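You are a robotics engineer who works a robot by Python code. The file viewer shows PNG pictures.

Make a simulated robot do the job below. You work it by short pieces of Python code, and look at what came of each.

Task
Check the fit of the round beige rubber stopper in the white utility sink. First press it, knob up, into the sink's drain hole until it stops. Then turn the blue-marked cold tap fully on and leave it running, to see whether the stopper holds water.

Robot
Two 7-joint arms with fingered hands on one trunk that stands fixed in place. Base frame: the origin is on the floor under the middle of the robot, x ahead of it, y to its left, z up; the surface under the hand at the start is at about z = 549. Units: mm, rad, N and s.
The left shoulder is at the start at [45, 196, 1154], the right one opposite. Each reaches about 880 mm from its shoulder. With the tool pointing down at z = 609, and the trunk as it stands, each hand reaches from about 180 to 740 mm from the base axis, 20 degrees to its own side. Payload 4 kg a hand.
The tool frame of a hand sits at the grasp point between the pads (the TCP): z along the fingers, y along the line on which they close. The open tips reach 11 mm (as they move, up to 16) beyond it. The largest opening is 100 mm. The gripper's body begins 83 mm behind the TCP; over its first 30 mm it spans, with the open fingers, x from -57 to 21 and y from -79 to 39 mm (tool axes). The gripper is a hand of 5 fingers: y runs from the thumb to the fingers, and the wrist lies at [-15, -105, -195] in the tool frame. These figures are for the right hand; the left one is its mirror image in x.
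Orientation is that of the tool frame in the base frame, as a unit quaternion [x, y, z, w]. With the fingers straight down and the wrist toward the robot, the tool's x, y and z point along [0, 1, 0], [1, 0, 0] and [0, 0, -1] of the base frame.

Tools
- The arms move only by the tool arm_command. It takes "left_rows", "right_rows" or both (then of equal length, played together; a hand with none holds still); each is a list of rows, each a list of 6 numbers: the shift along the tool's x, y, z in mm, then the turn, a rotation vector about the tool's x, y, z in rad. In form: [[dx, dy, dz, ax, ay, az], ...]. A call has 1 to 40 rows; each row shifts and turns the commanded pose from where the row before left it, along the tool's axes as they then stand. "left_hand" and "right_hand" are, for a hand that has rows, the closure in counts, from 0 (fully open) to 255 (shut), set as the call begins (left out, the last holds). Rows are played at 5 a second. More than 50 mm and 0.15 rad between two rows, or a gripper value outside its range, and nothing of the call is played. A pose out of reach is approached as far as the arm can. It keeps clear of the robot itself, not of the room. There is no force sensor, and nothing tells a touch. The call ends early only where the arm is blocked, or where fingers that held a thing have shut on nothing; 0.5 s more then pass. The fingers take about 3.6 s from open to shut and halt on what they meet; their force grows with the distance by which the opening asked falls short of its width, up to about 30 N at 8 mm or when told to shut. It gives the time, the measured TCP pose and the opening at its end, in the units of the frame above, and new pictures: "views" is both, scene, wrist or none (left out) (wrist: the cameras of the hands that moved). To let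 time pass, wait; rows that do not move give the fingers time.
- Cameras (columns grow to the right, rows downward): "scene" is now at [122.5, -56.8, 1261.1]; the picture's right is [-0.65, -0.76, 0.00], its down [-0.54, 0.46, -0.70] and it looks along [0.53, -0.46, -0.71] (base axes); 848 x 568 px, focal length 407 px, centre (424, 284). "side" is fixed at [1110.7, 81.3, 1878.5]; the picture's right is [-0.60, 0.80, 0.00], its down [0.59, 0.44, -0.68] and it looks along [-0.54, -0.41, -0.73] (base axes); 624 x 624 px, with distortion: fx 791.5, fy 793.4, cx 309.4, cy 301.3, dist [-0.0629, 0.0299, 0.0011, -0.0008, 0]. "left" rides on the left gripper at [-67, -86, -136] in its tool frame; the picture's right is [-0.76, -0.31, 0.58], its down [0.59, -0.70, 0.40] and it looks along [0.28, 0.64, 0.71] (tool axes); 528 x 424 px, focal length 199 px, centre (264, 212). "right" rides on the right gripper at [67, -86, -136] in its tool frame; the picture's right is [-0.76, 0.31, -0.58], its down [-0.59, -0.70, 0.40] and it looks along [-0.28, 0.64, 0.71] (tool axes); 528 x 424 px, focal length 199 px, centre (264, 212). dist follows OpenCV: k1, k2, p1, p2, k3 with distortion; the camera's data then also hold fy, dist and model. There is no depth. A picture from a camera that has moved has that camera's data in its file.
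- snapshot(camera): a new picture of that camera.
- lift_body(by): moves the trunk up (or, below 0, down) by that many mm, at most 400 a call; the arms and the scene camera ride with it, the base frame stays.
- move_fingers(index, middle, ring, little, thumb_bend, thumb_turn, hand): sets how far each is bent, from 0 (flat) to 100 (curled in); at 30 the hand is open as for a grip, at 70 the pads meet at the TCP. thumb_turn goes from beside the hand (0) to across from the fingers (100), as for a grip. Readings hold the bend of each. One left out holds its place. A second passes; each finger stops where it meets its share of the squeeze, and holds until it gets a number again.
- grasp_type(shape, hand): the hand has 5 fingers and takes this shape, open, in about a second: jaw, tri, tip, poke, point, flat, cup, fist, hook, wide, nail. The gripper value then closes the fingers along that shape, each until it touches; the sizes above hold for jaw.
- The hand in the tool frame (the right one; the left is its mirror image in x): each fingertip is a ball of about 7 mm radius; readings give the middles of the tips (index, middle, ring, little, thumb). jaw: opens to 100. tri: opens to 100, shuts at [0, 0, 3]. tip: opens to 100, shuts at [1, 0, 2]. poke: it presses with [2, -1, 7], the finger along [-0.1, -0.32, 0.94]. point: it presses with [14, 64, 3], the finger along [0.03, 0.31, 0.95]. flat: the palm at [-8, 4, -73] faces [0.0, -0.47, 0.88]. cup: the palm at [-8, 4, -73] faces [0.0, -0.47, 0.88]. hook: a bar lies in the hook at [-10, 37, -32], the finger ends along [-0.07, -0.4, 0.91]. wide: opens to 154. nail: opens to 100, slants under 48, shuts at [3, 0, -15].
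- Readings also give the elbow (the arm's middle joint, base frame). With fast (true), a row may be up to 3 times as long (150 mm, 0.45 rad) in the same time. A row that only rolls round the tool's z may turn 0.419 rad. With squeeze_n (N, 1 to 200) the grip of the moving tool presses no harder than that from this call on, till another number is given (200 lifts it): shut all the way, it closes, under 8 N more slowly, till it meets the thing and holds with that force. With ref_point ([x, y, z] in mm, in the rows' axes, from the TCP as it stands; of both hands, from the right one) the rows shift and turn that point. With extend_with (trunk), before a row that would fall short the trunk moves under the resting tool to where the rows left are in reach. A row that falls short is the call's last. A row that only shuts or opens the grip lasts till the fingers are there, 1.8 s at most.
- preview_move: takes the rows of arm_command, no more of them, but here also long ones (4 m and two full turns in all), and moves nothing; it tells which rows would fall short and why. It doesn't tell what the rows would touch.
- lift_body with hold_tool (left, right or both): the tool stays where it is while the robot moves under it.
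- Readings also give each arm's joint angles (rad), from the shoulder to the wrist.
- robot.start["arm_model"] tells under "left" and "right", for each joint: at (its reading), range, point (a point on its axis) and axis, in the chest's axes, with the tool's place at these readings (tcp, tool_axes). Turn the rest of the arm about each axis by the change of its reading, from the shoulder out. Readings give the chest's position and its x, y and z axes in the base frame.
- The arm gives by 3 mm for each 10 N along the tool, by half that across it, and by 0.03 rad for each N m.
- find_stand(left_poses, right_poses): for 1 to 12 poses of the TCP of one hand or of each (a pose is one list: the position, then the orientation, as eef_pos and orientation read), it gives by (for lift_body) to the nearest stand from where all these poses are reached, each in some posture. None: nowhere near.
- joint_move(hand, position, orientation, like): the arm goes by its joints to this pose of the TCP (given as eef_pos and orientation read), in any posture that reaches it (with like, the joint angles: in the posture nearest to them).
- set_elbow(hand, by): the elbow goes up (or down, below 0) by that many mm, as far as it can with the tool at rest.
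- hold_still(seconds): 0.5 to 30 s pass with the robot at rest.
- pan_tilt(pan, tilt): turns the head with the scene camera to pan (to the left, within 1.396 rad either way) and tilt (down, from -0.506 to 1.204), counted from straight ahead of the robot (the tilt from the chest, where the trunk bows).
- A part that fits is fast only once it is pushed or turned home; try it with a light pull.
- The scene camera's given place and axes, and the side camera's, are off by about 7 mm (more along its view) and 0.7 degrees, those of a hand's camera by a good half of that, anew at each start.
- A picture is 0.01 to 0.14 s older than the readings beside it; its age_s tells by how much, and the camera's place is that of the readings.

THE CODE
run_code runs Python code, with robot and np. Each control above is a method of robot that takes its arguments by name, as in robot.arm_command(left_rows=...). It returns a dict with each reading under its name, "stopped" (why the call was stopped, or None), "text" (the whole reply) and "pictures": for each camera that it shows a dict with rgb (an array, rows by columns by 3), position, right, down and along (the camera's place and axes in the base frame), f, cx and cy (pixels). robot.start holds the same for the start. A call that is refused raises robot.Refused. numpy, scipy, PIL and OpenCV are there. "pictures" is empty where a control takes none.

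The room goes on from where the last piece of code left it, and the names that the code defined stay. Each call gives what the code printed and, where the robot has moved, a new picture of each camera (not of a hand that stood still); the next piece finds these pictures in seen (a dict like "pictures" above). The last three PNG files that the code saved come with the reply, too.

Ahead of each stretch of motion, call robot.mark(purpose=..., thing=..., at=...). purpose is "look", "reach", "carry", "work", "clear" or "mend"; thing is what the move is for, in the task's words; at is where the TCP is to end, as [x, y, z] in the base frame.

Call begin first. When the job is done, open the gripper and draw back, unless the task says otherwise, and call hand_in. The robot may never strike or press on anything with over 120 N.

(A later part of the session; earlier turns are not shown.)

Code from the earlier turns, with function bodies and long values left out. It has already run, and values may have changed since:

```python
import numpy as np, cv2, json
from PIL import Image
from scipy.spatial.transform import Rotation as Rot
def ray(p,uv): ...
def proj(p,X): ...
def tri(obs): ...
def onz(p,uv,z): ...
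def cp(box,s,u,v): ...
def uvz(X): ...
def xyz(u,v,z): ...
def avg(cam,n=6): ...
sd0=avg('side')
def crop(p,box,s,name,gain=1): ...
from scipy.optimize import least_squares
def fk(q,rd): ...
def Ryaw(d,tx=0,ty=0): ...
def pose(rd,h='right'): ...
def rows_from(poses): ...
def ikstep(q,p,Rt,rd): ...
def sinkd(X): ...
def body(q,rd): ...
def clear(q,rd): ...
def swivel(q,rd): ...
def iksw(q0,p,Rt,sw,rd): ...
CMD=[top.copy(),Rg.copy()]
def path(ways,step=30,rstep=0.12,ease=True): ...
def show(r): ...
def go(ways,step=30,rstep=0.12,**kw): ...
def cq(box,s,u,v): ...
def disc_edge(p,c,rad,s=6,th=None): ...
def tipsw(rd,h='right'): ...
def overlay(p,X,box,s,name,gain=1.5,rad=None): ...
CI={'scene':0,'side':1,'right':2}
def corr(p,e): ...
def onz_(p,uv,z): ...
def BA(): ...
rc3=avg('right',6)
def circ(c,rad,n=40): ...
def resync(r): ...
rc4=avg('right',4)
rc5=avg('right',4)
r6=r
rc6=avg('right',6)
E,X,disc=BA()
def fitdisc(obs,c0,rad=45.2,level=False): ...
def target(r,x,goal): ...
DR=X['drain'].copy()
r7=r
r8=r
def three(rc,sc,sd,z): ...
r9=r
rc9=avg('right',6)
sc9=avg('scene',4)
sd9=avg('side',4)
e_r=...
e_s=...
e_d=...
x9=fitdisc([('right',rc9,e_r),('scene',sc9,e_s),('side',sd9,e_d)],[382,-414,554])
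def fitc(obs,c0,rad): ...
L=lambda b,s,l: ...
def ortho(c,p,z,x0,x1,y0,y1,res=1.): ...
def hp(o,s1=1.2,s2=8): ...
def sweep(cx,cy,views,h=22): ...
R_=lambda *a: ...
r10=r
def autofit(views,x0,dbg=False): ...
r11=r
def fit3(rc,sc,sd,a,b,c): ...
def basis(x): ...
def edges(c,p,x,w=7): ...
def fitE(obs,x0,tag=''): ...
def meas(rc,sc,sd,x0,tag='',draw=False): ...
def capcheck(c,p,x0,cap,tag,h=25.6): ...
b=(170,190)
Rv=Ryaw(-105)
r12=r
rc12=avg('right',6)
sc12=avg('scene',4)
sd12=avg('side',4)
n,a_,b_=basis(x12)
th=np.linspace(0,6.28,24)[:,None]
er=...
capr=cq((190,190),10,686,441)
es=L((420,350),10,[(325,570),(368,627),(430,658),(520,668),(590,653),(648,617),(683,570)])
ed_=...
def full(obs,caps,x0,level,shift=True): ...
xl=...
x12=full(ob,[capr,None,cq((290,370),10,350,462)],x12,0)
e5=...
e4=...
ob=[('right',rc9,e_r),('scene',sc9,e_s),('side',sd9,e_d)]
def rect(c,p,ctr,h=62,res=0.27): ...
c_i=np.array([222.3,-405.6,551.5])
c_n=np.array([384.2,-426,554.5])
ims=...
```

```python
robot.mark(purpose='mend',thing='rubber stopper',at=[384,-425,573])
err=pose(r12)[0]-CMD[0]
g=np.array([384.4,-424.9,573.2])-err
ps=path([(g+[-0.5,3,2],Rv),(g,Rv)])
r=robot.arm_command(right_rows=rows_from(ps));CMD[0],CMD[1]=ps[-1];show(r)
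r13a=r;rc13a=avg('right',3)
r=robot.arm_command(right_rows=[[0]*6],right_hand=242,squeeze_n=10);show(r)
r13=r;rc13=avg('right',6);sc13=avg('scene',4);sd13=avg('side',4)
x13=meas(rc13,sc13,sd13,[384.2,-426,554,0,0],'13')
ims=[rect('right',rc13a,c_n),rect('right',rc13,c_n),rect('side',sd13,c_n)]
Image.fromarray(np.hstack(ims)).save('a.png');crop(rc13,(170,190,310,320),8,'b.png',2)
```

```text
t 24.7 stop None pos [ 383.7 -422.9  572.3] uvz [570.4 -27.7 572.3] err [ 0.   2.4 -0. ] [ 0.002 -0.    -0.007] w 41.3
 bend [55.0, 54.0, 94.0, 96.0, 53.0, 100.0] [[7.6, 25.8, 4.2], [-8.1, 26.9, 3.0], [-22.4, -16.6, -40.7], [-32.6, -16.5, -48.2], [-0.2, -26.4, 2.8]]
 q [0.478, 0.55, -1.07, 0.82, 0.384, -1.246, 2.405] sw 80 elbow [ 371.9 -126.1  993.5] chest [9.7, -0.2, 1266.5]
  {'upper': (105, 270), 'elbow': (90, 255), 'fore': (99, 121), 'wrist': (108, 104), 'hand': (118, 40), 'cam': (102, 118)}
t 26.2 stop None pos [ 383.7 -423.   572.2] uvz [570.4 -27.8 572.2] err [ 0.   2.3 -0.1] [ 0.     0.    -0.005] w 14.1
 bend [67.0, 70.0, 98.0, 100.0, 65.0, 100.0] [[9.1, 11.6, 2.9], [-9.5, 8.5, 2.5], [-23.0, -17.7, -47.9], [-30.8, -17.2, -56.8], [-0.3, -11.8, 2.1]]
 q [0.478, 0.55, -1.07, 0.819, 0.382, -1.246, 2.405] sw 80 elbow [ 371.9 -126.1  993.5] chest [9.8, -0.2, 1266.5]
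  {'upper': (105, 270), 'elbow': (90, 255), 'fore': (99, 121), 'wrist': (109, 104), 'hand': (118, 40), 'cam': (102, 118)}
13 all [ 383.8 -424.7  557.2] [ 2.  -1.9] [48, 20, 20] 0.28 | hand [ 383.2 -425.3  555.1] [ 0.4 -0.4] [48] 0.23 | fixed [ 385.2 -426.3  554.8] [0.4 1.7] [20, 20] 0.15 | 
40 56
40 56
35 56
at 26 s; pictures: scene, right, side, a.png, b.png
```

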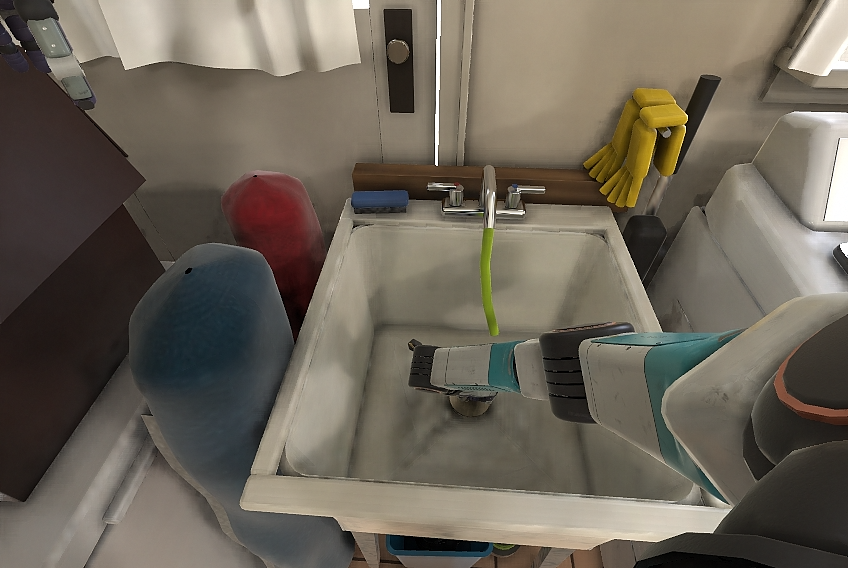

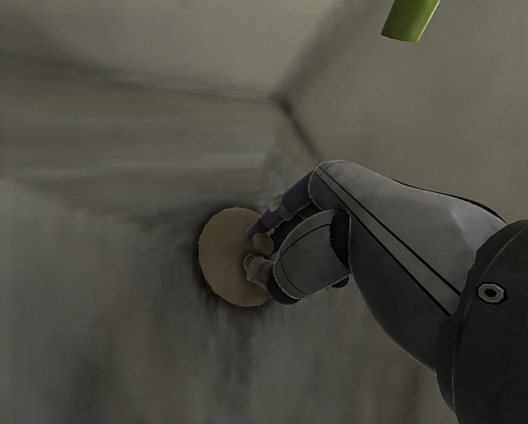

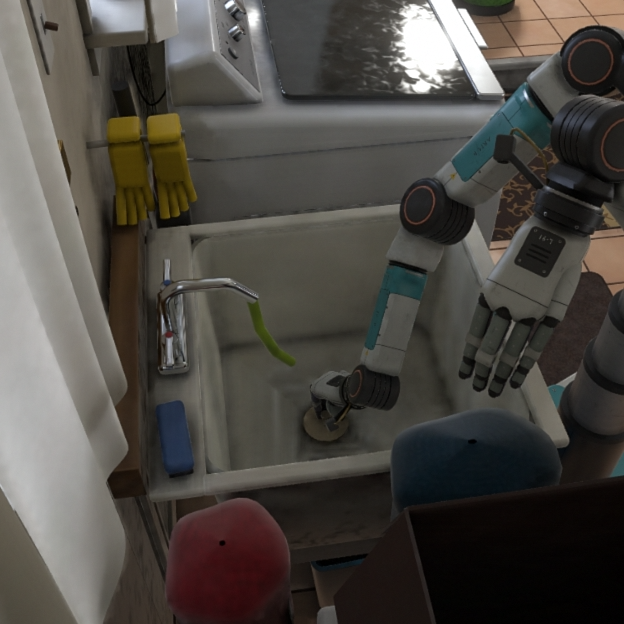

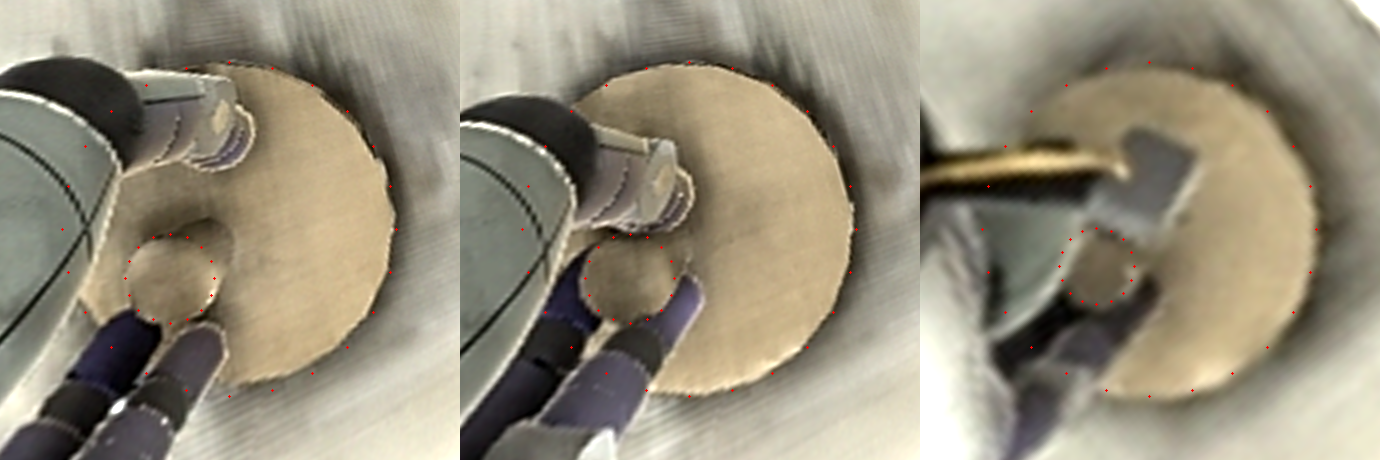

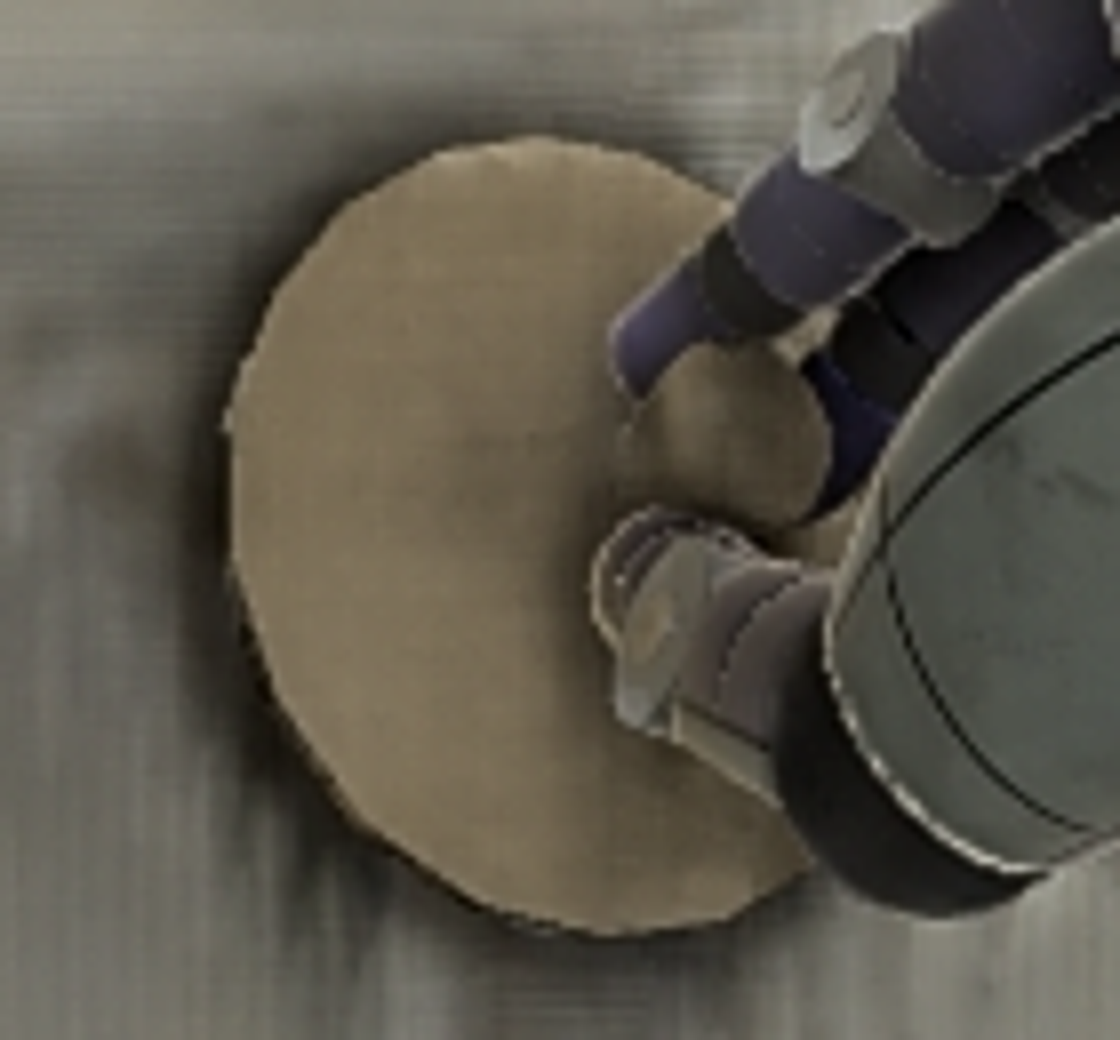

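```python
xc=capcheck('right',rc13,[383.5,-425.6,555,0,0],cq(b,8,743,433),'13')
robot.mark(purpose='mend',thing='rubber stopper',at=[382,-412,580])
c0=CMD[0].copy();d=np.array([382.0-383.6,-414.8+425.7,0])
r=go([(c0+[0,0,7],Rv),(c0+d*0.4+[0,0,18],Rv),(c0+d+[0,0.8,22],Rv),(c0+d+[0,0.8,15],Rv),(c0+d+[0,0.8,9],Rv)],step=15)
r14=r;rc14=avg('right',6);sc14=avg('scene',4);sd14=avg('side',4)
x14=meas(rc14,sc14,sd14,[382,-414.8,564,0,0],'14')
c_=np.array([382,-414.8,564.])
Image.fromarray(np.hstack([rect('right',rc14,c_),rect('scene',sc14,c_),rect('side',sd14,c_)])).save('a.png');crop(rc14,(170,190,310,320),8,'b.png',2)
```

```text
13 [ 382.8 -426.2  553.5] [1.2 0.3] 0.32 [0.14 0.13]
t 27.7 stop None pos [ 382.4 -412.9  581.5] uvz [562.4 -21.6 581.5] err [0.3 0.7 0.2] [ 0.002 -0.    -0.005] w 10.4
 bend [66.0, 70.0, 100.0, 100.0, 66.0, 100.0] [[9.1, 11.6, 2.9], [-9.5, 8.5, 2.5], [-22.3, -19.2, -55.3], [-32.3, -17.7, -63.1], [-0.3, -11.8, 2.1]]
 q [0.48, 0.578, -1.1, 0.908, 0.401, -1.299, 2.443] sw 81 elbow [ 377.4 -135.4 1000.1] chest [9.9, 0.1, 1266.8]
  {'upper': (111, 269), 'elbow': (96, 254), 'fore': (103, 134), 'wrist': (102, 118), 'hand': (111, 43), 'cam': (94, 129)}
14 all [ 382.8 -415.5  564.1] [0.5 1.6] [56, 21, 27] 0.24 | hand [ 382.6 -415.7  563.7] [0.3 1.8] [56] 0.19 | fixed [ 383.3 -414.8  565.5] [2.5 2.6] [21, 27] 0.18 | 
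39 55
128 61
34 56
at 28 s; pictures: scene, right, side, a.png, b.png
```

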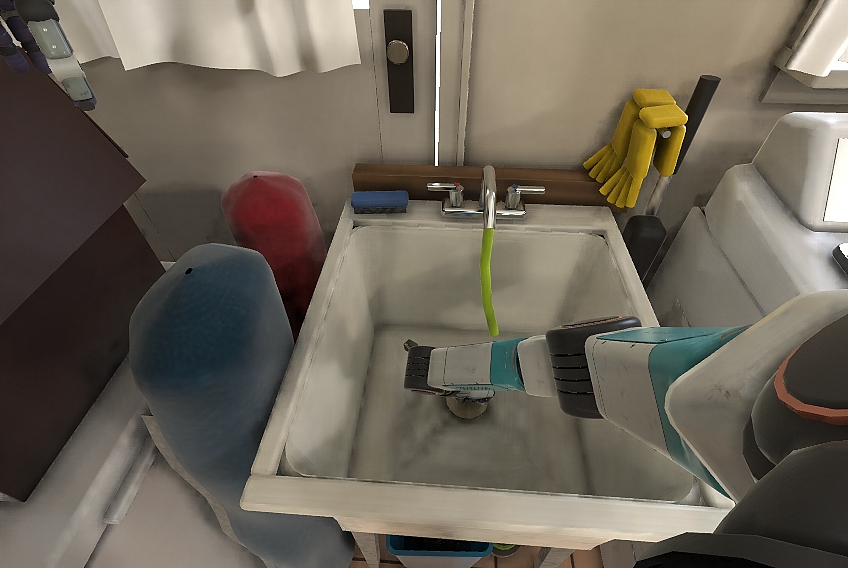

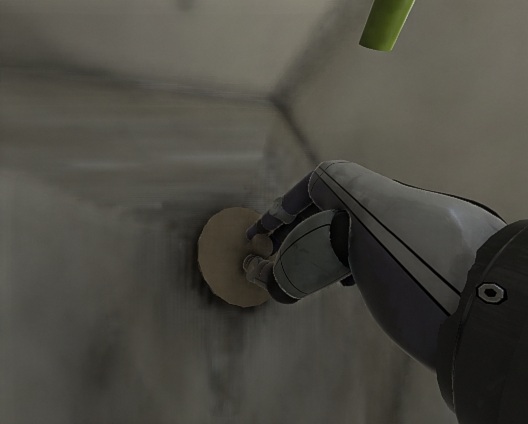

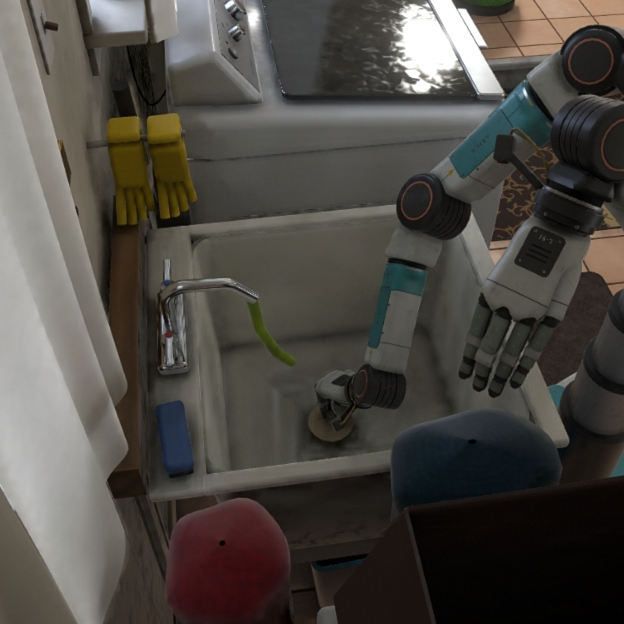

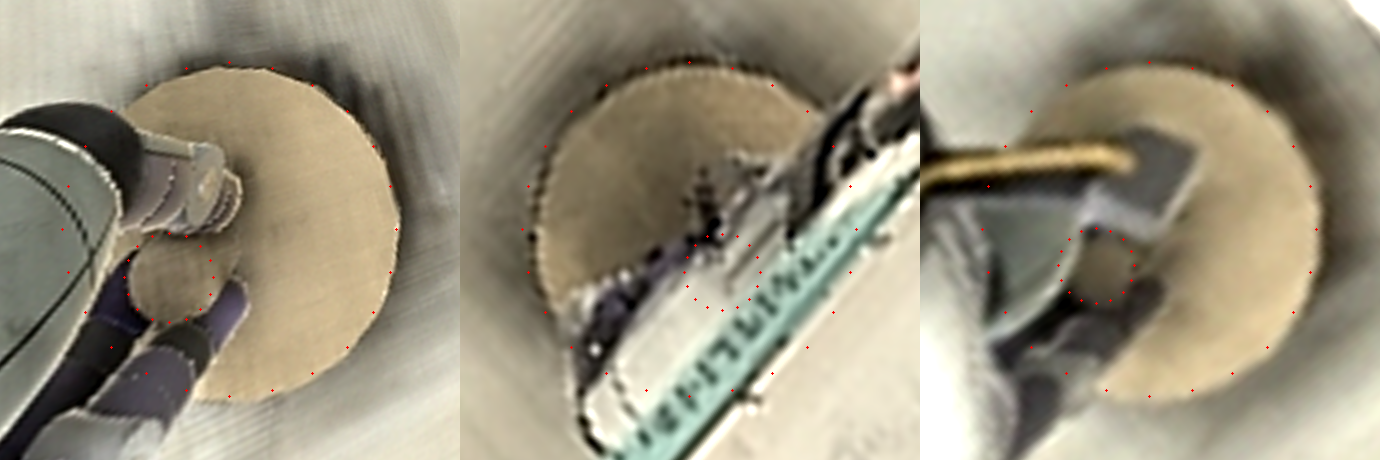

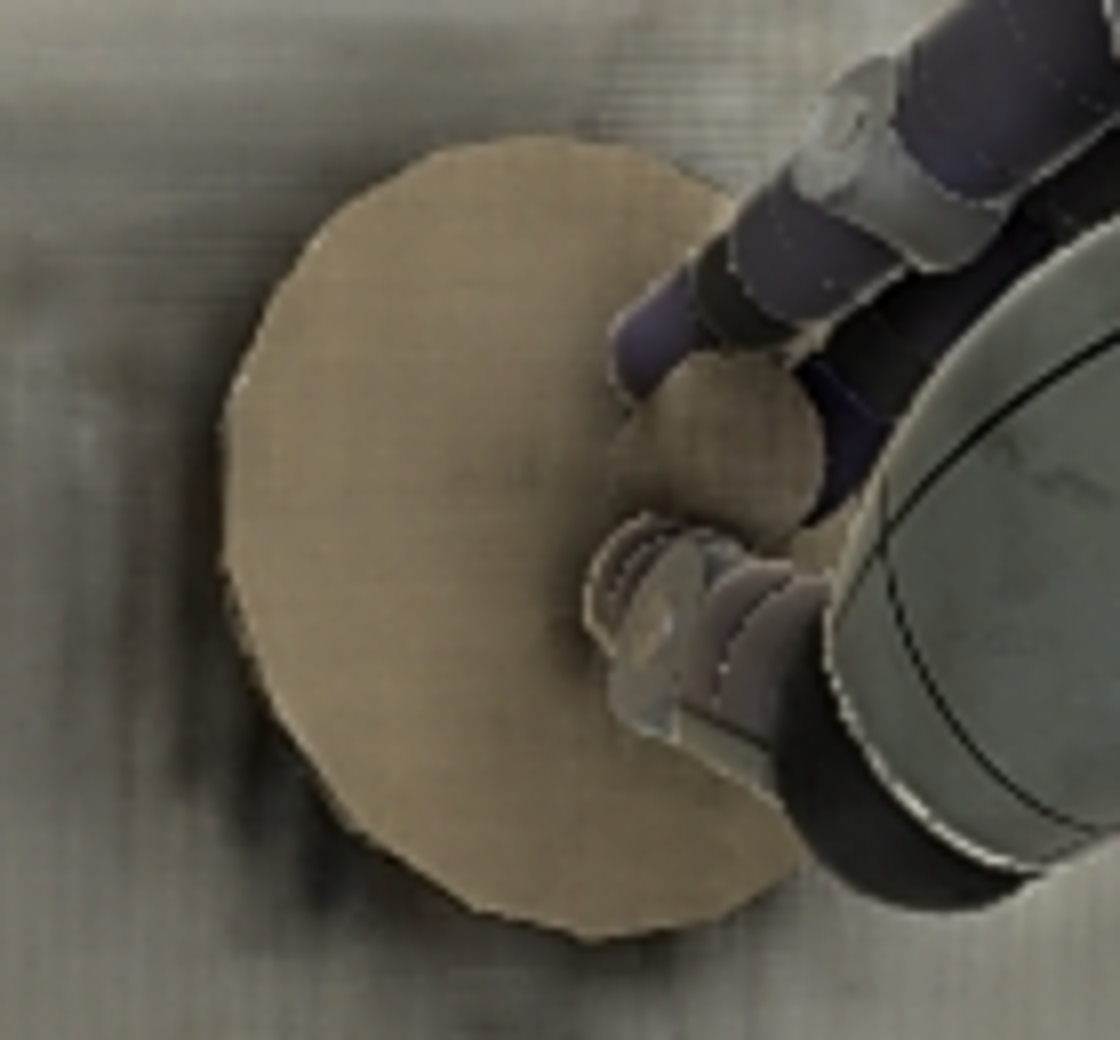

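```python
robot.mark(purpose='work',thing='rubber stopper',at=[381,-413,568])
Rp=Rot.from_euler('x',1.2,degrees=True).as_matrix()@Rv
c0=CMD[0]+[-1.1,0.2,0]
r=go([(c0+[0,0,-4],Rp),(c0+[0,0,-15],Rp)],step=4.5)
r15=r;rc15=avg('right',6);sc15=avg('scene',4);sd15=avg('side',4)
x15=meas(rc15,sc15,sd15,[382,-414.8,553,0,0],'15')
c_=np.array([382,-414.8,553.])
Image.fromarray(np.hstack([rect('right',rc15,c_),rect('scene',sc15,c_),rect('side',sd15,c_)])).save('a.png');crop(rc15,(170,190,310,320),8,'b.png',2)
```

```text
t 28.9 stop None pos [ 381.2 -414.1  572.2] uvz [562.4 -23.3 572.2] err [ 0.2 -0.7  5.9] [-0.     0.005 -0.003] w 10.7
 bend [67.0, 70.0, 100.0, 100.0, 67.0, 100.0] [[7.8, 11.6, 2.8], [-8.7, 7.9, 1.9], [-22.3, -19.2, -55.3], [-32.3, -17.7, -63.1], [0.9, -11.7, 2.7]]
 q [0.483, 0.55, -1.093, 0.834, 0.41, -1.251, 2.412] sw 81 elbow [ 374.7 -122.3  996.1] chest [8.9, 0.7, 1267.0]
  {'upper': (106, 271), 'elbow': (91, 256), 'fore': (99, 128), 'wrist': (104, 111), 'hand': (114, 47), 'cam': (97, 125)}
15 all [ 383.  -414.3  555.2] [1.2 1.9] [56, 17, 19] 0.23 | hand [ 383.3 -413.8  555.3] [-1.   2.2] [56] 0.22 | fixed [ 383.  -415.   555.1] [3.1 1.4] [17, 19] 0.13 | 
38 56
128 61
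34 56
at 29 s; pictures: scene, right, side, a.png, b.png
```

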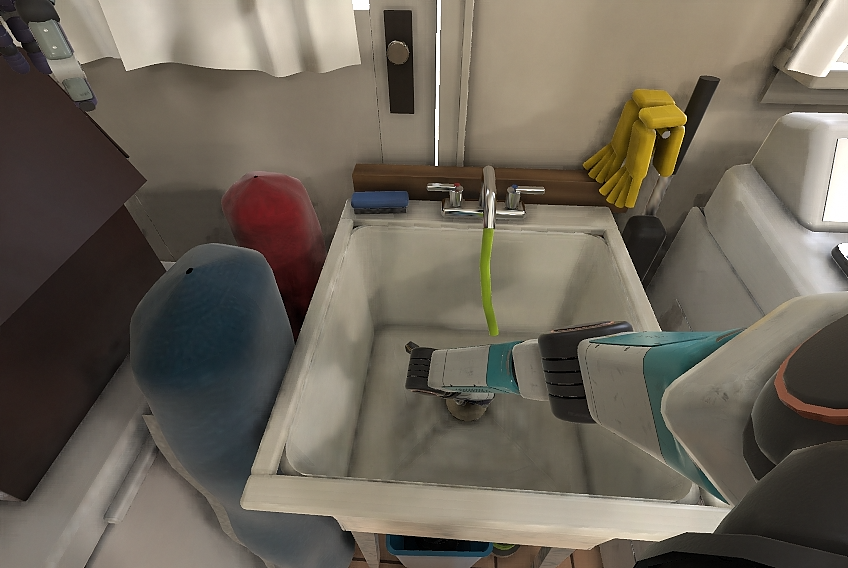

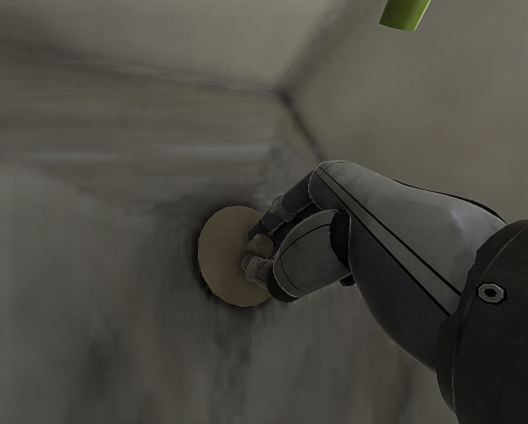

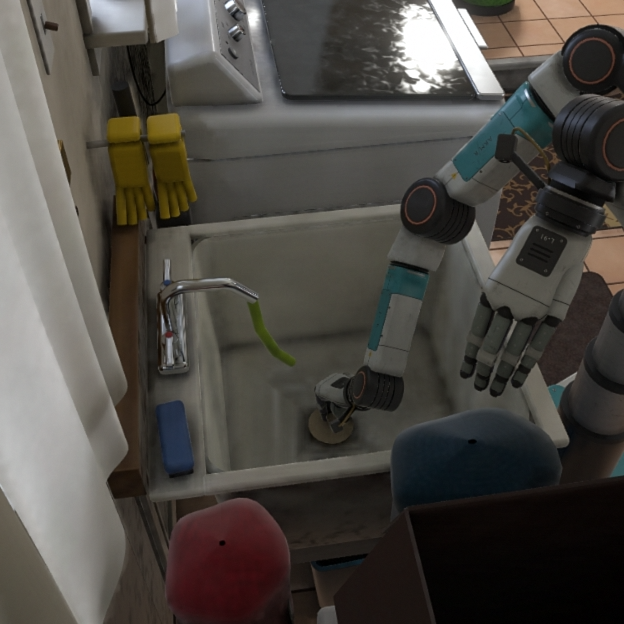

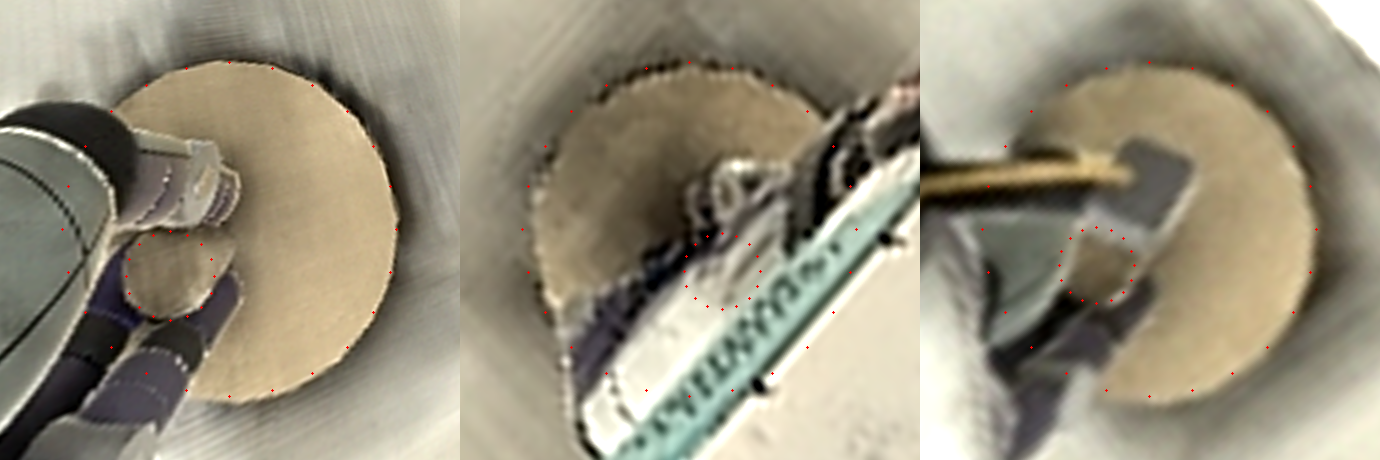

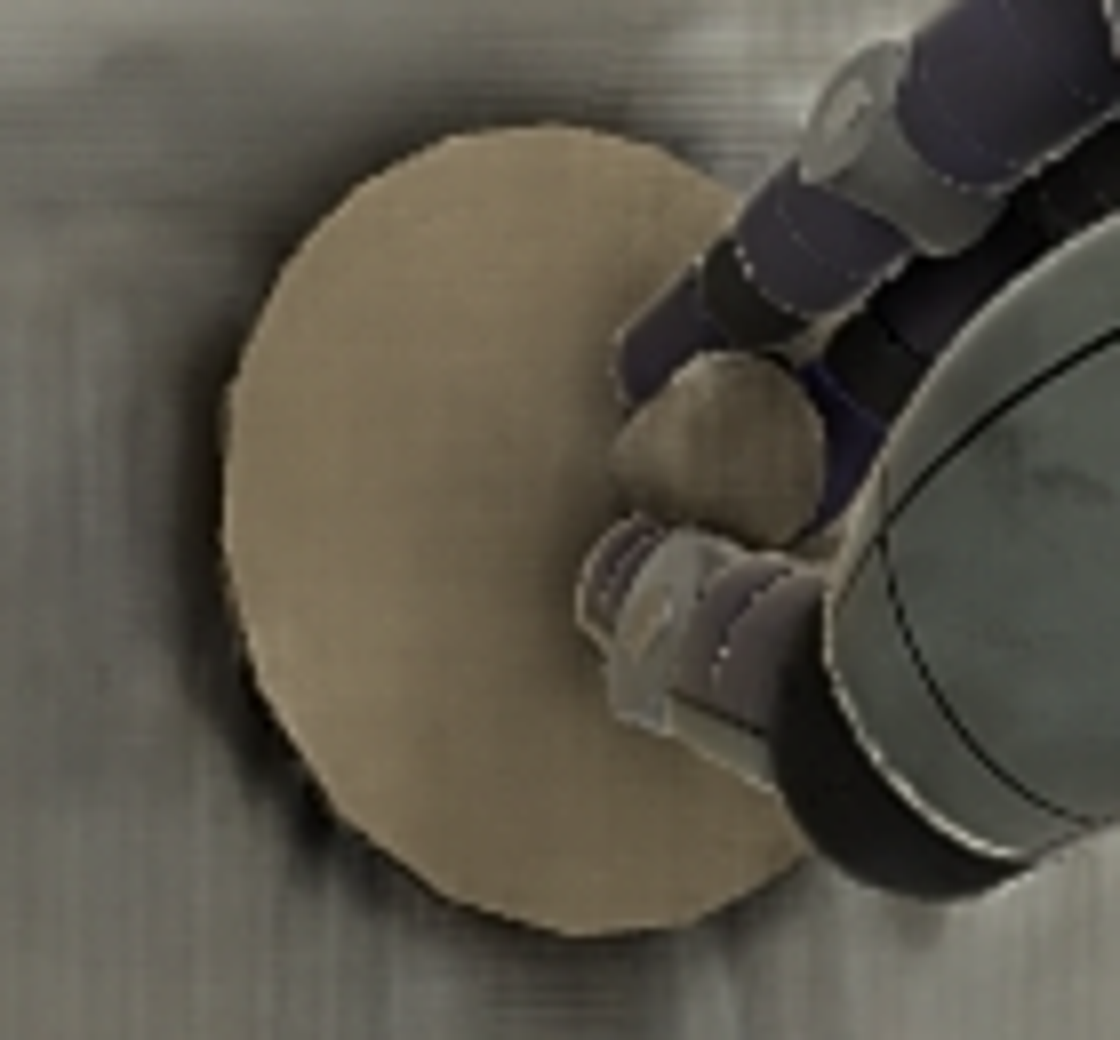

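```python
r=go([(CMD[0]+[-0.3,0,-9],Rp)],step=2.3)
r16=r;rc16=avg('right',6);sc16=avg('scene',4);sd16=avg('side',4)
x16=meas(rc16,sc16,sd16,[382,-414.8,553,0,0],'16')
Image.fromarray(np.hstack([rect('right',rc16,c_),rect('scene',sc16,c_),rect('side',sd16,c_)])).save('a.png');crop(rc16,(170,190,310,320),8,'b.png',2)
```

```text
t 30.0 stop None pos [ 381.4 -415.5  571.8] uvz [563.5 -24.1 571.8] err [ 0.7 -2.1 14.5] [-0.007  0.002 -0.005] w 9.2
 bend [67.0, 71.0, 100.0, 100.0, 66.0, 100.0] [[9.1, 9.5, 2.9], [-10.3, 7.3, 1.1], [-22.3, -19.2, -55.3], [-32.3, -17.7, -63.1], [-1.6, -13.1, 2.1]]
 q [0.487, 0.538, -1.089, 0.808, 0.407, -1.241, 2.407] sw 80 elbow [ 372.9 -119.4  995. ] chest [7.1, 2.3, 1265.5]
  {'upper': (103, 272), 'elbow': (88, 257), 'fore': (96, 128), 'wrist': (103, 111), 'hand': (113, 48), 'cam': (96, 125)}
16 all [ 383.1 -415.1  555.1] [1.4 3.1] [58, 24, 19] 0.19 | hand [ 383.  -415.   555.1] [1.  3.3] [58] 0.16 | fixed [ 383.7 -415.   555.3] [4.6 4.5] [24, 19] 0.2 | 
37 56
128 61
34 56
at 30 s; pictures: scene, side, a.png, b.png
```

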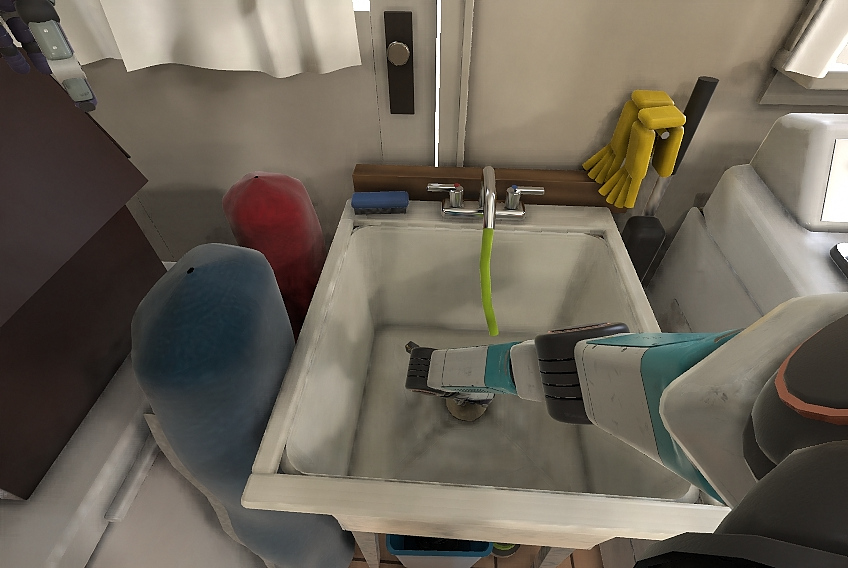

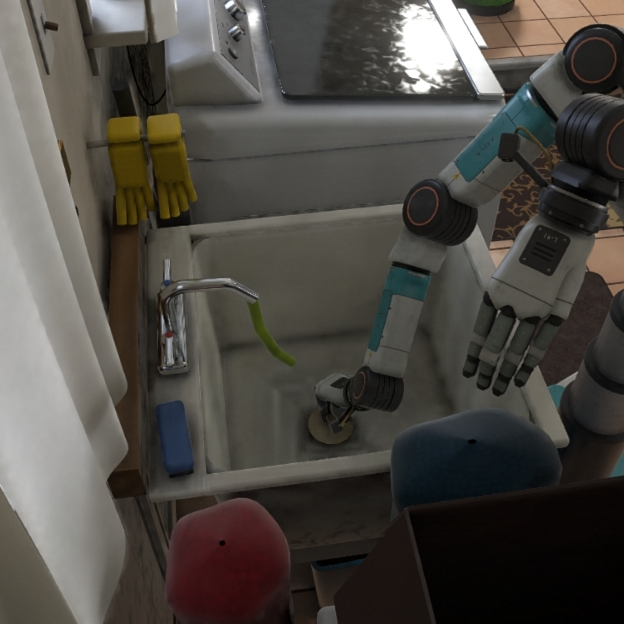

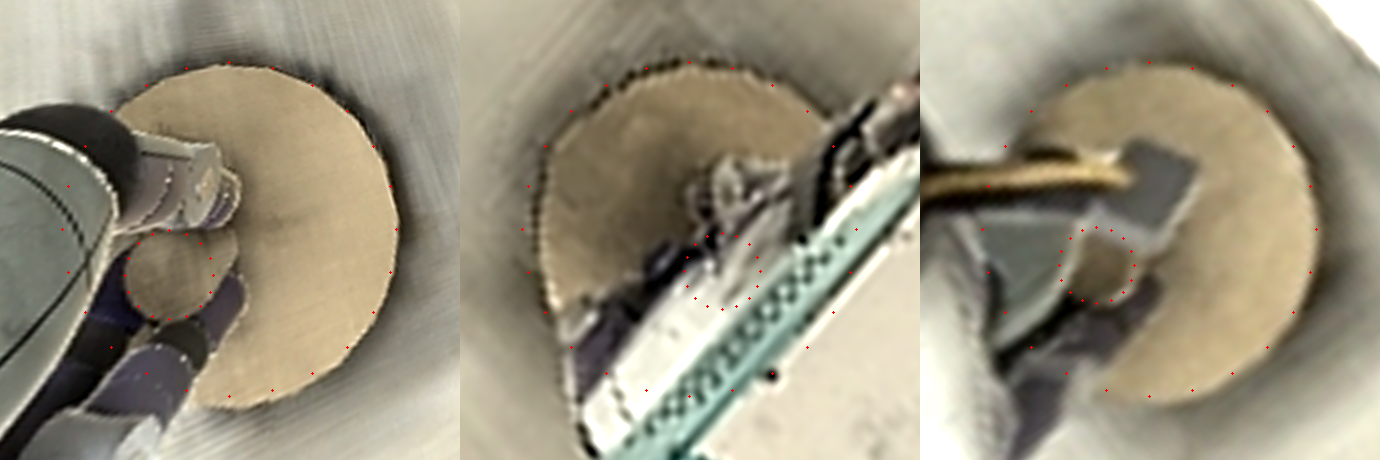

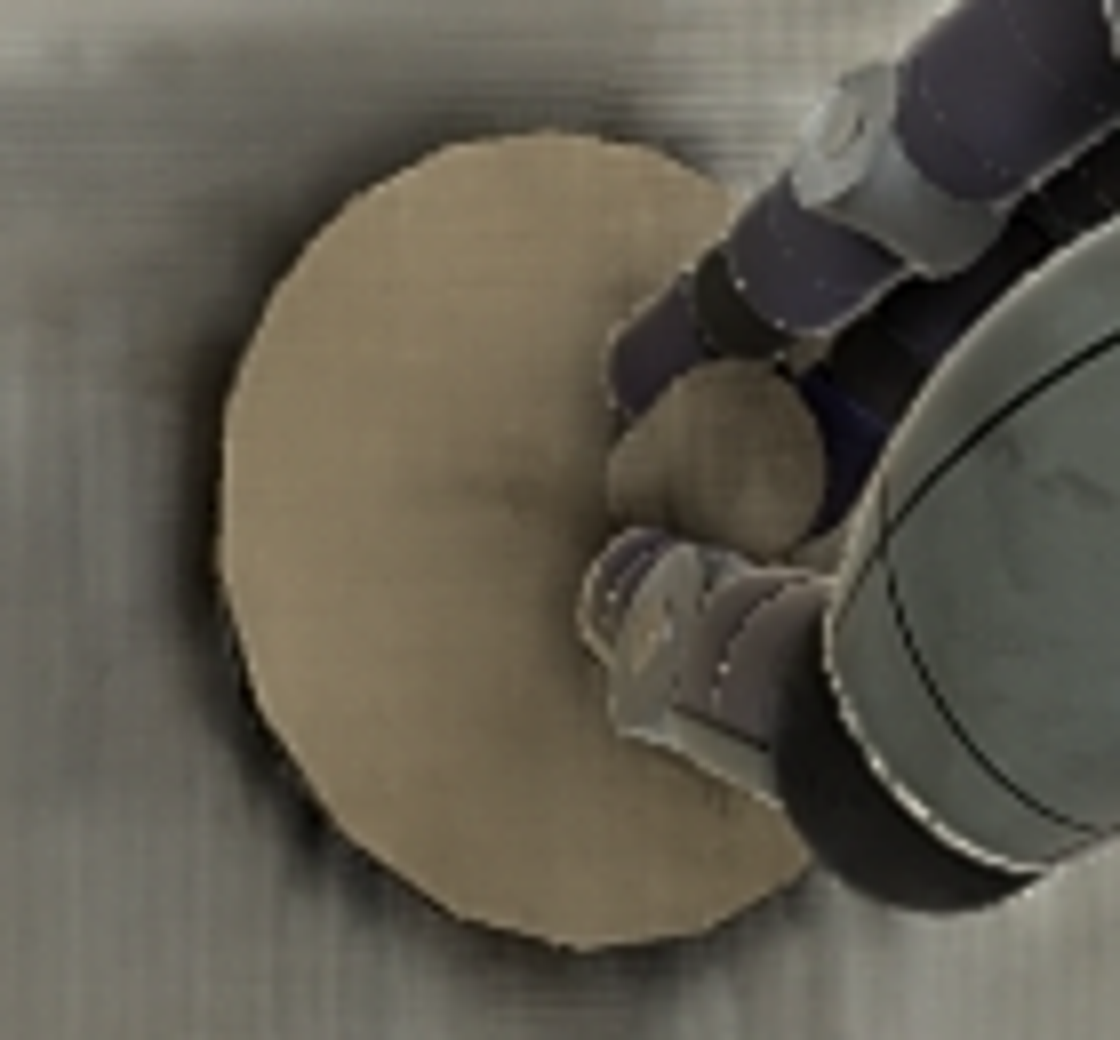

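```python
robot.mark(purpose='work',thing='rubber stopper',at=[381,-413,574])
r=go([([381,-413.4,571],Rp),([381,-413.4,575],Rp)],step=4)
r17=r;rc17=avg('right',6);sc17=avg('scene',4);sd17=avg('side',6)
x17=meas(rc17,sc17,sd17,[382.5,-414.8,556,0,0],'17')
Image.fromarray(np.hstack([rect('right',rc17,c_),rect('scene',sc17,c_),rect('side',sd17,c_)])).save('a.png');crop(rc17,(170,190,310,320),8,'b.png',2)
```

```text
t 31.4 stop None pos [ 380.1 -413.1  572.4] uvz [560.9 -23.3 572.4] err [-0.9  0.3 -2.6] [ 0.004  0.003 -0.003] w 9.7
 bend [66.0, 70.0, 100.0, 100.0, 67.0, 100.0] [[8.8, 11.7, 3.1], [-9.0, 7.9, 3.2], [-22.3, -19.2, -55.3], [-32.3, -17.7, -63.1], [0.5, -11.8, 3.3]]
 q [0.473, 0.562, -1.082, 0.867, 0.405, -1.264, 2.417] sw 80 elbow [ 375.2 -129.8  994.9] chest [9.5, -0.8, 1265.7]
  {'upper': (106, 270), 'elbow': (91, 255), 'fore': (99, 128), 'wrist': (105, 111), 'hand': (115, 47), 'cam': (98, 125)}
17 all [ 382.9 -415.1  556.9] [-1.4  0.7] [46, 20, 24] 0.23 | hand [ 382.6 -415.3  556.3] [-1.3  1. ] [46] 0.18 | fixed [ 383.9 -414.5  557.6] [-1.7  0.7] [20, 24] 0.15 | 
38 57
128 61
34 56
at 31 s; pictures: scene, side, a.png, b.png
```

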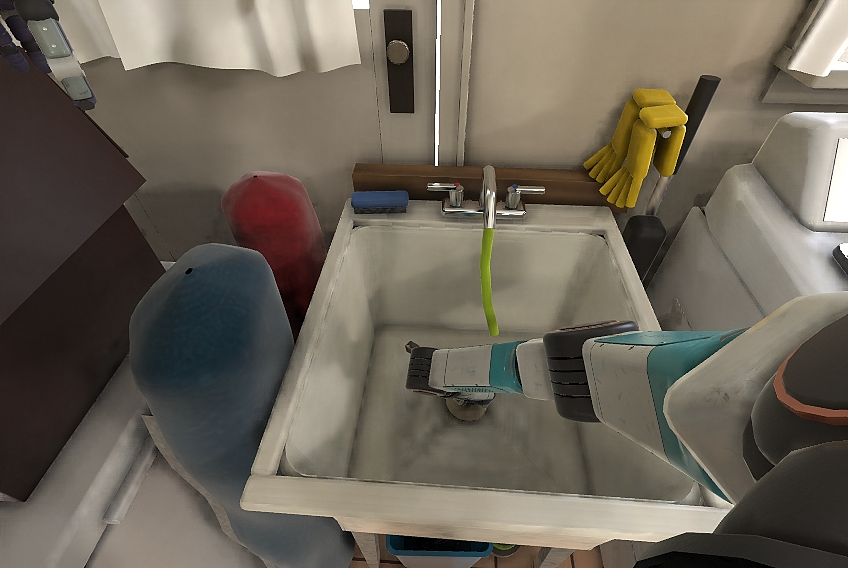

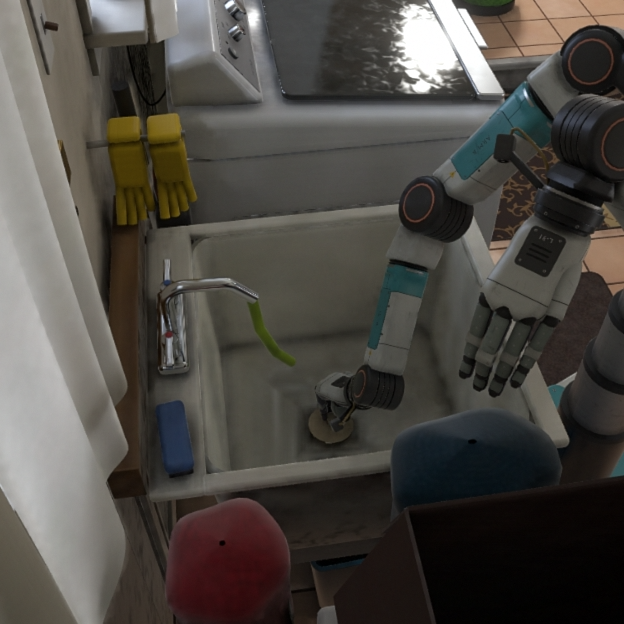

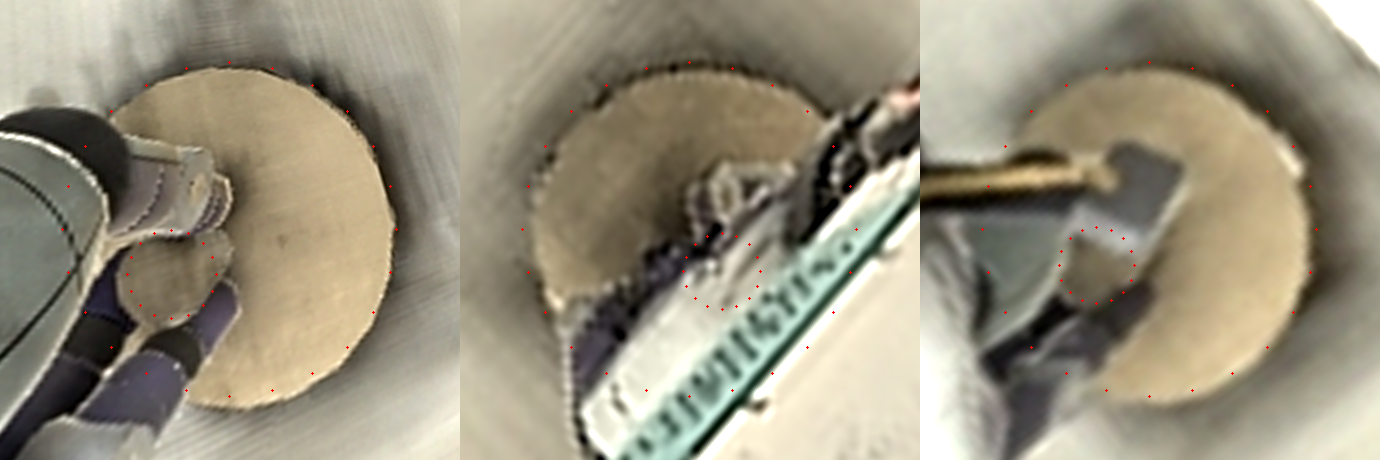

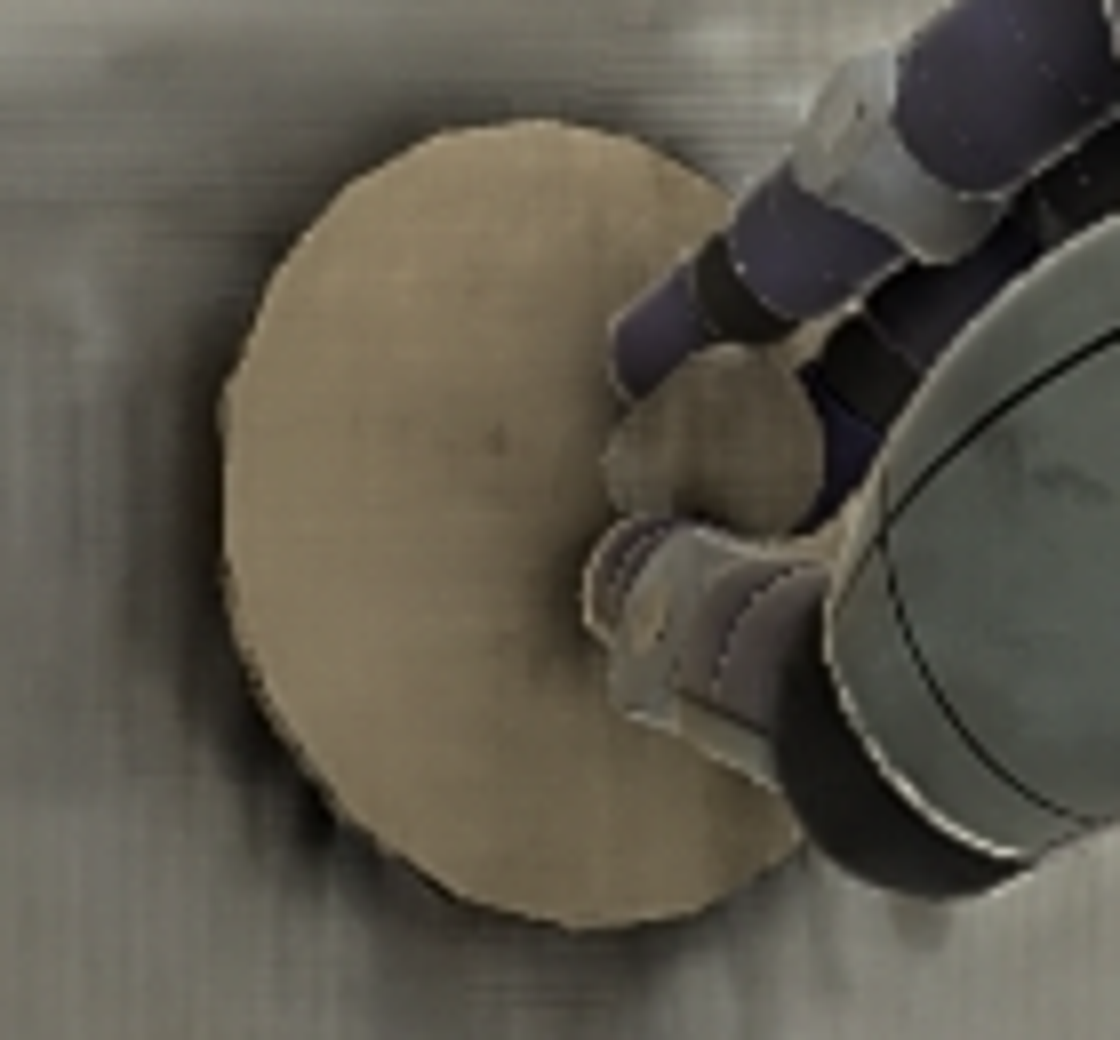

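```python
for n_,rr in [('6',r6),('7',r7),('8',r8),('9',r9),('10',r10),('11',r11),('12',r12),('13a',r13a),('13',r13),('14',r14),('15',r15),('16',r16),('17',r17)]:
    pts,axs,t,Rm=fk(rr['right_joint angles'],rr);p,Rr=pose(rr)
    print(n_,p,'meas-fk',(p-t).round(1),Rot.from_matrix(Rr@Rm.T).as_rotvec().round(3),'elb',(np.array(rr['right_elbow'])-pts[3]).round(1),'roll',rr['chest axes'][1][2],'pitch',rr['chest axes'][0][2],'left',rr['left_eef_pos'])
def shift(a,b_,box):
    x0,y0,x1,y1=box
    g=lambda p:cv2.cvtColor(p['rgb'],cv2.COLOR_RGB2GRAY).astype(np.float32)
    W=np.array([[1,0,x0],[0,1,y0]],np.float32)
    try: cc,W=cv2.findTransformECC(g(a)[y0:y1,x0:x1],g(b_),W,cv2.MOTION_TRANSLATION,(3,200,1e-6),None,1)
    except Exception as e: return None
    return (W[:,2]-[x0,y0]).round(2)
print('per mm z',proj(sd15,[382,-415,556])-proj(sd15,[382,-415,555]),proj(sc15,[382,-415,556])-proj(sc15,[382,-415,555]))
for n_,p,q_ in [('14',sd14,sc14),('16',sd16,sc16),('17',sd17,sc17)]:
    print(n_,'disc',shift(sd15,p,(303,432,360,450)),'discL',shift(sd15,p,(303,410,318,440)),'hand',shift(sd15,p,(313,372,345,402)),'wrist',shift(sd15,p,(355,370,405,410)),'| scene bg',shift(sc15,q_,(240,440,330,520)),'hand',shift(sc15,q_,(445,393,497,408)))
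for p in (rc14,rc15,rc16,rc17): print(p['position'],p['along'])
print(r17['text'])
```

```text
6 [ 357.  -413.3  609.9] meas-fk [ 2.2  1.3 -0.9] [0.003 0.    0.   ] elb [-0.6  1.  -2.7] roll 0.0002 pitch -0.0324 left [584.4, -74.6, 1252.8]
7 [ 385.  -410.4  582.6] meas-fk [ 0.9 -1.  -0.6] [-0.002 -0.001 -0.001] elb [ 1.3  1.1 -1.7] roll 0.0002 pitch -0.0325 left [584.6, -74.5, 1252.7]
8 [ 383.1 -410.   575.3] meas-fk [ 2.2  1.1 -0.4] [0.003 0.001 0.002] elb [-1.   0.8  1.4] roll 0.0 pitch -0.0321 left [584.1, -74.4, 1252.8]
9 [ 383.2 -410.3  572.7] meas-fk [-0.7  0.4 -0.2] [-0.     0.001  0.   ] elb [ 2.5 -3.4 -1. ] roll -0.0015 pitch -0.0307 left [582.1, -74.5, 1253.5]
10 [ 384.1 -411.2  573.2] meas-fk [0.3 0.6 1.2] [-0.001 -0.001  0.001] elb [-0.  -0.6 -2.2] roll -0.0017 pitch -0.0305 left [581.9, -74.2, 1253.6]
11 [ 384.2 -411.   576.9] meas-fk [-0.3  0.2 -2.9] [-0.     0.001  0.002] elb [-0.7 -0.3 -0.9] roll 0.0002 pitch -0.0324 left [583.7, -75.5, 1253.9]
12 [ 382.7 -413.6  576.9] meas-fk [ 1.3  0.8 -1.5] [-0.001  0.001 -0.003] elb [-0.3  0.4  1.4] roll 0.0002 pitch -0.0324 left [583.8, -75.4, 1253.5]
13a [ 383.7 -422.9  572.3] meas-fk [ 1.3  1.6 -1.5] [-0.001  0.001 -0.002] elb [-0.8  0.6 -2.5] roll 0.0002 pitch -0.0324 left [583.7, -75.5, 1253.5]
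13 [ 383.7 -423.   572.2] meas-fk [ 1.2  2.2 -1.7] [-0.001  0.002 -0.001] elb [-0.9  0.6 -2.5] roll 0.0002 pitch -0.0324 left [583.8, -75.4, 1253.4]
14 [ 382.4 -412.9  581.5] meas-fk [-0.7 -0.1 -2.2] [-0.001  0.003 -0.002] elb [-1.8 -1.9 -0. ] roll 0.0002 pitch -0.0321 left [583.8, -75.4, 1253.4]
15 [ 381.2 -414.1  572.2] meas-fk [ 0.3  0.8 -1.4] [0.003 0.002 0.001] elb [ 3.5  0.4 -1.2] roll -0.0006 pitch -0.0312 left [582.9, -74.3, 1252.4]
16 [ 381.4 -415.5  571.8] meas-fk [-0.1 -0.3  0.5] [-0.001  0.001  0.002] elb [ 3.7 -1.1 -0.6] roll -0.0022 pitch -0.0296 left [580.6, -72.8, 1255.2]
17 [ 380.1 -413.1  572.4] meas-fk [ 0.1  0.7 -1.8] [0.002 0.002 0.   ] elb [ 1.4 -0.2 -1.1] roll 0.0001 pitch -0.0322 left [584.1, -73.7, 1253.6]
per mm z [ 0.00945375 -0.28271947] [ 0.03255421 -0.22627627]
14 disc [ 0.27 -1.71] discL [-0.35 -2.48] hand [ 0.71 -2.51] wrist [ 2.26 -2.02] | scene bg [-0.31  0.72] hand [-0.25 -1.98]
16 disc [-0.    0.43] discL [-0.06  0.34] hand [-0.2  0.1] wrist [-0.19  0.47] | scene bg [ 0.73 -1.32] hand [-0.16 -0.2 ]
17 disc [ 0.13 -0.28] discL [ 0.12 -0.5 ] hand [ 0.42 -0.85] wrist [ 0.44 -1.29] | scene bg [-0.24  0.66] hand [ 0.32 -0.01]
[ 468.5 -349.4  716.4] [-0.4414 -0.5437 -0.7138]
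[ 468.7 -350.6  708.4] [-0.4437 -0.5287 -0.7237]
[ 469.  -352.2  707.2] [-0.4452 -0.5318 -0.7203]
[ 467.4 -351.8  709.7] [-0.4424 -0.528  -0.7249]
clock: 31.4
left_eef_pos: [584.1, -73.7, 1253.6]
left_orientation: [0.707, 0.707, 0.0, 0.0]
left_grip_width: 99.9
left_shape: jaw
left_bend: [30.0, 30.0, 30.0, 30.0, 30.0, 98.0]
left_fingertips: [[-5.9, 55.3, 0.8], [10.3, 57.2, 4.5], [28.0, 58.0, 0.1], [43.5, 54.5, -21.1], [-0.1, -57.8, 2.9]]
left_joint angles: [1.426, -0.103, -0.684, 1.379, 0.422, -2.011, 0.78]
left_elbow: [367.4, 142.4, 1230.6]
right_eef_pos: [380.1, -413.1, 572.4]
right_orientation: [0.991, -0.132, -0.003, -0.012]
right_grip_width: 9.7
right_shape: tri
right_bend: [66.0, 70.0, 100.0, 100.0, 67.0, 100.0]
right_fingertips: [[8.8, 11.7, 3.1], [-9.0, 7.9, 3.2], [-22.3, -19.2, -55.3], [-32.3, -17.7, -63.1], [0.5, -11.8, 3.3]]
right_joint angles: [0.473, 0.562, -1.082, 0.867, 0.405, -1.264, 2.417]
right_elbow: [173.5, -357.1, 994.9]
right joints allow a turn about the tool's z of: [0.524, -1.92]
trunk travel left (down, up): [-463.0, 284.0]
chest position: [9.5, -0.8, 1265.7]
chest axes: [[0.9995, 0.0001, -0.0322], [0.0, 1.0, 0.0001], [0.0322, -0.0001, 0.9995]]
head pan, tilt: [-0.71, 0.792]
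at 31 s; pictures: none, as the robot has not moved
```

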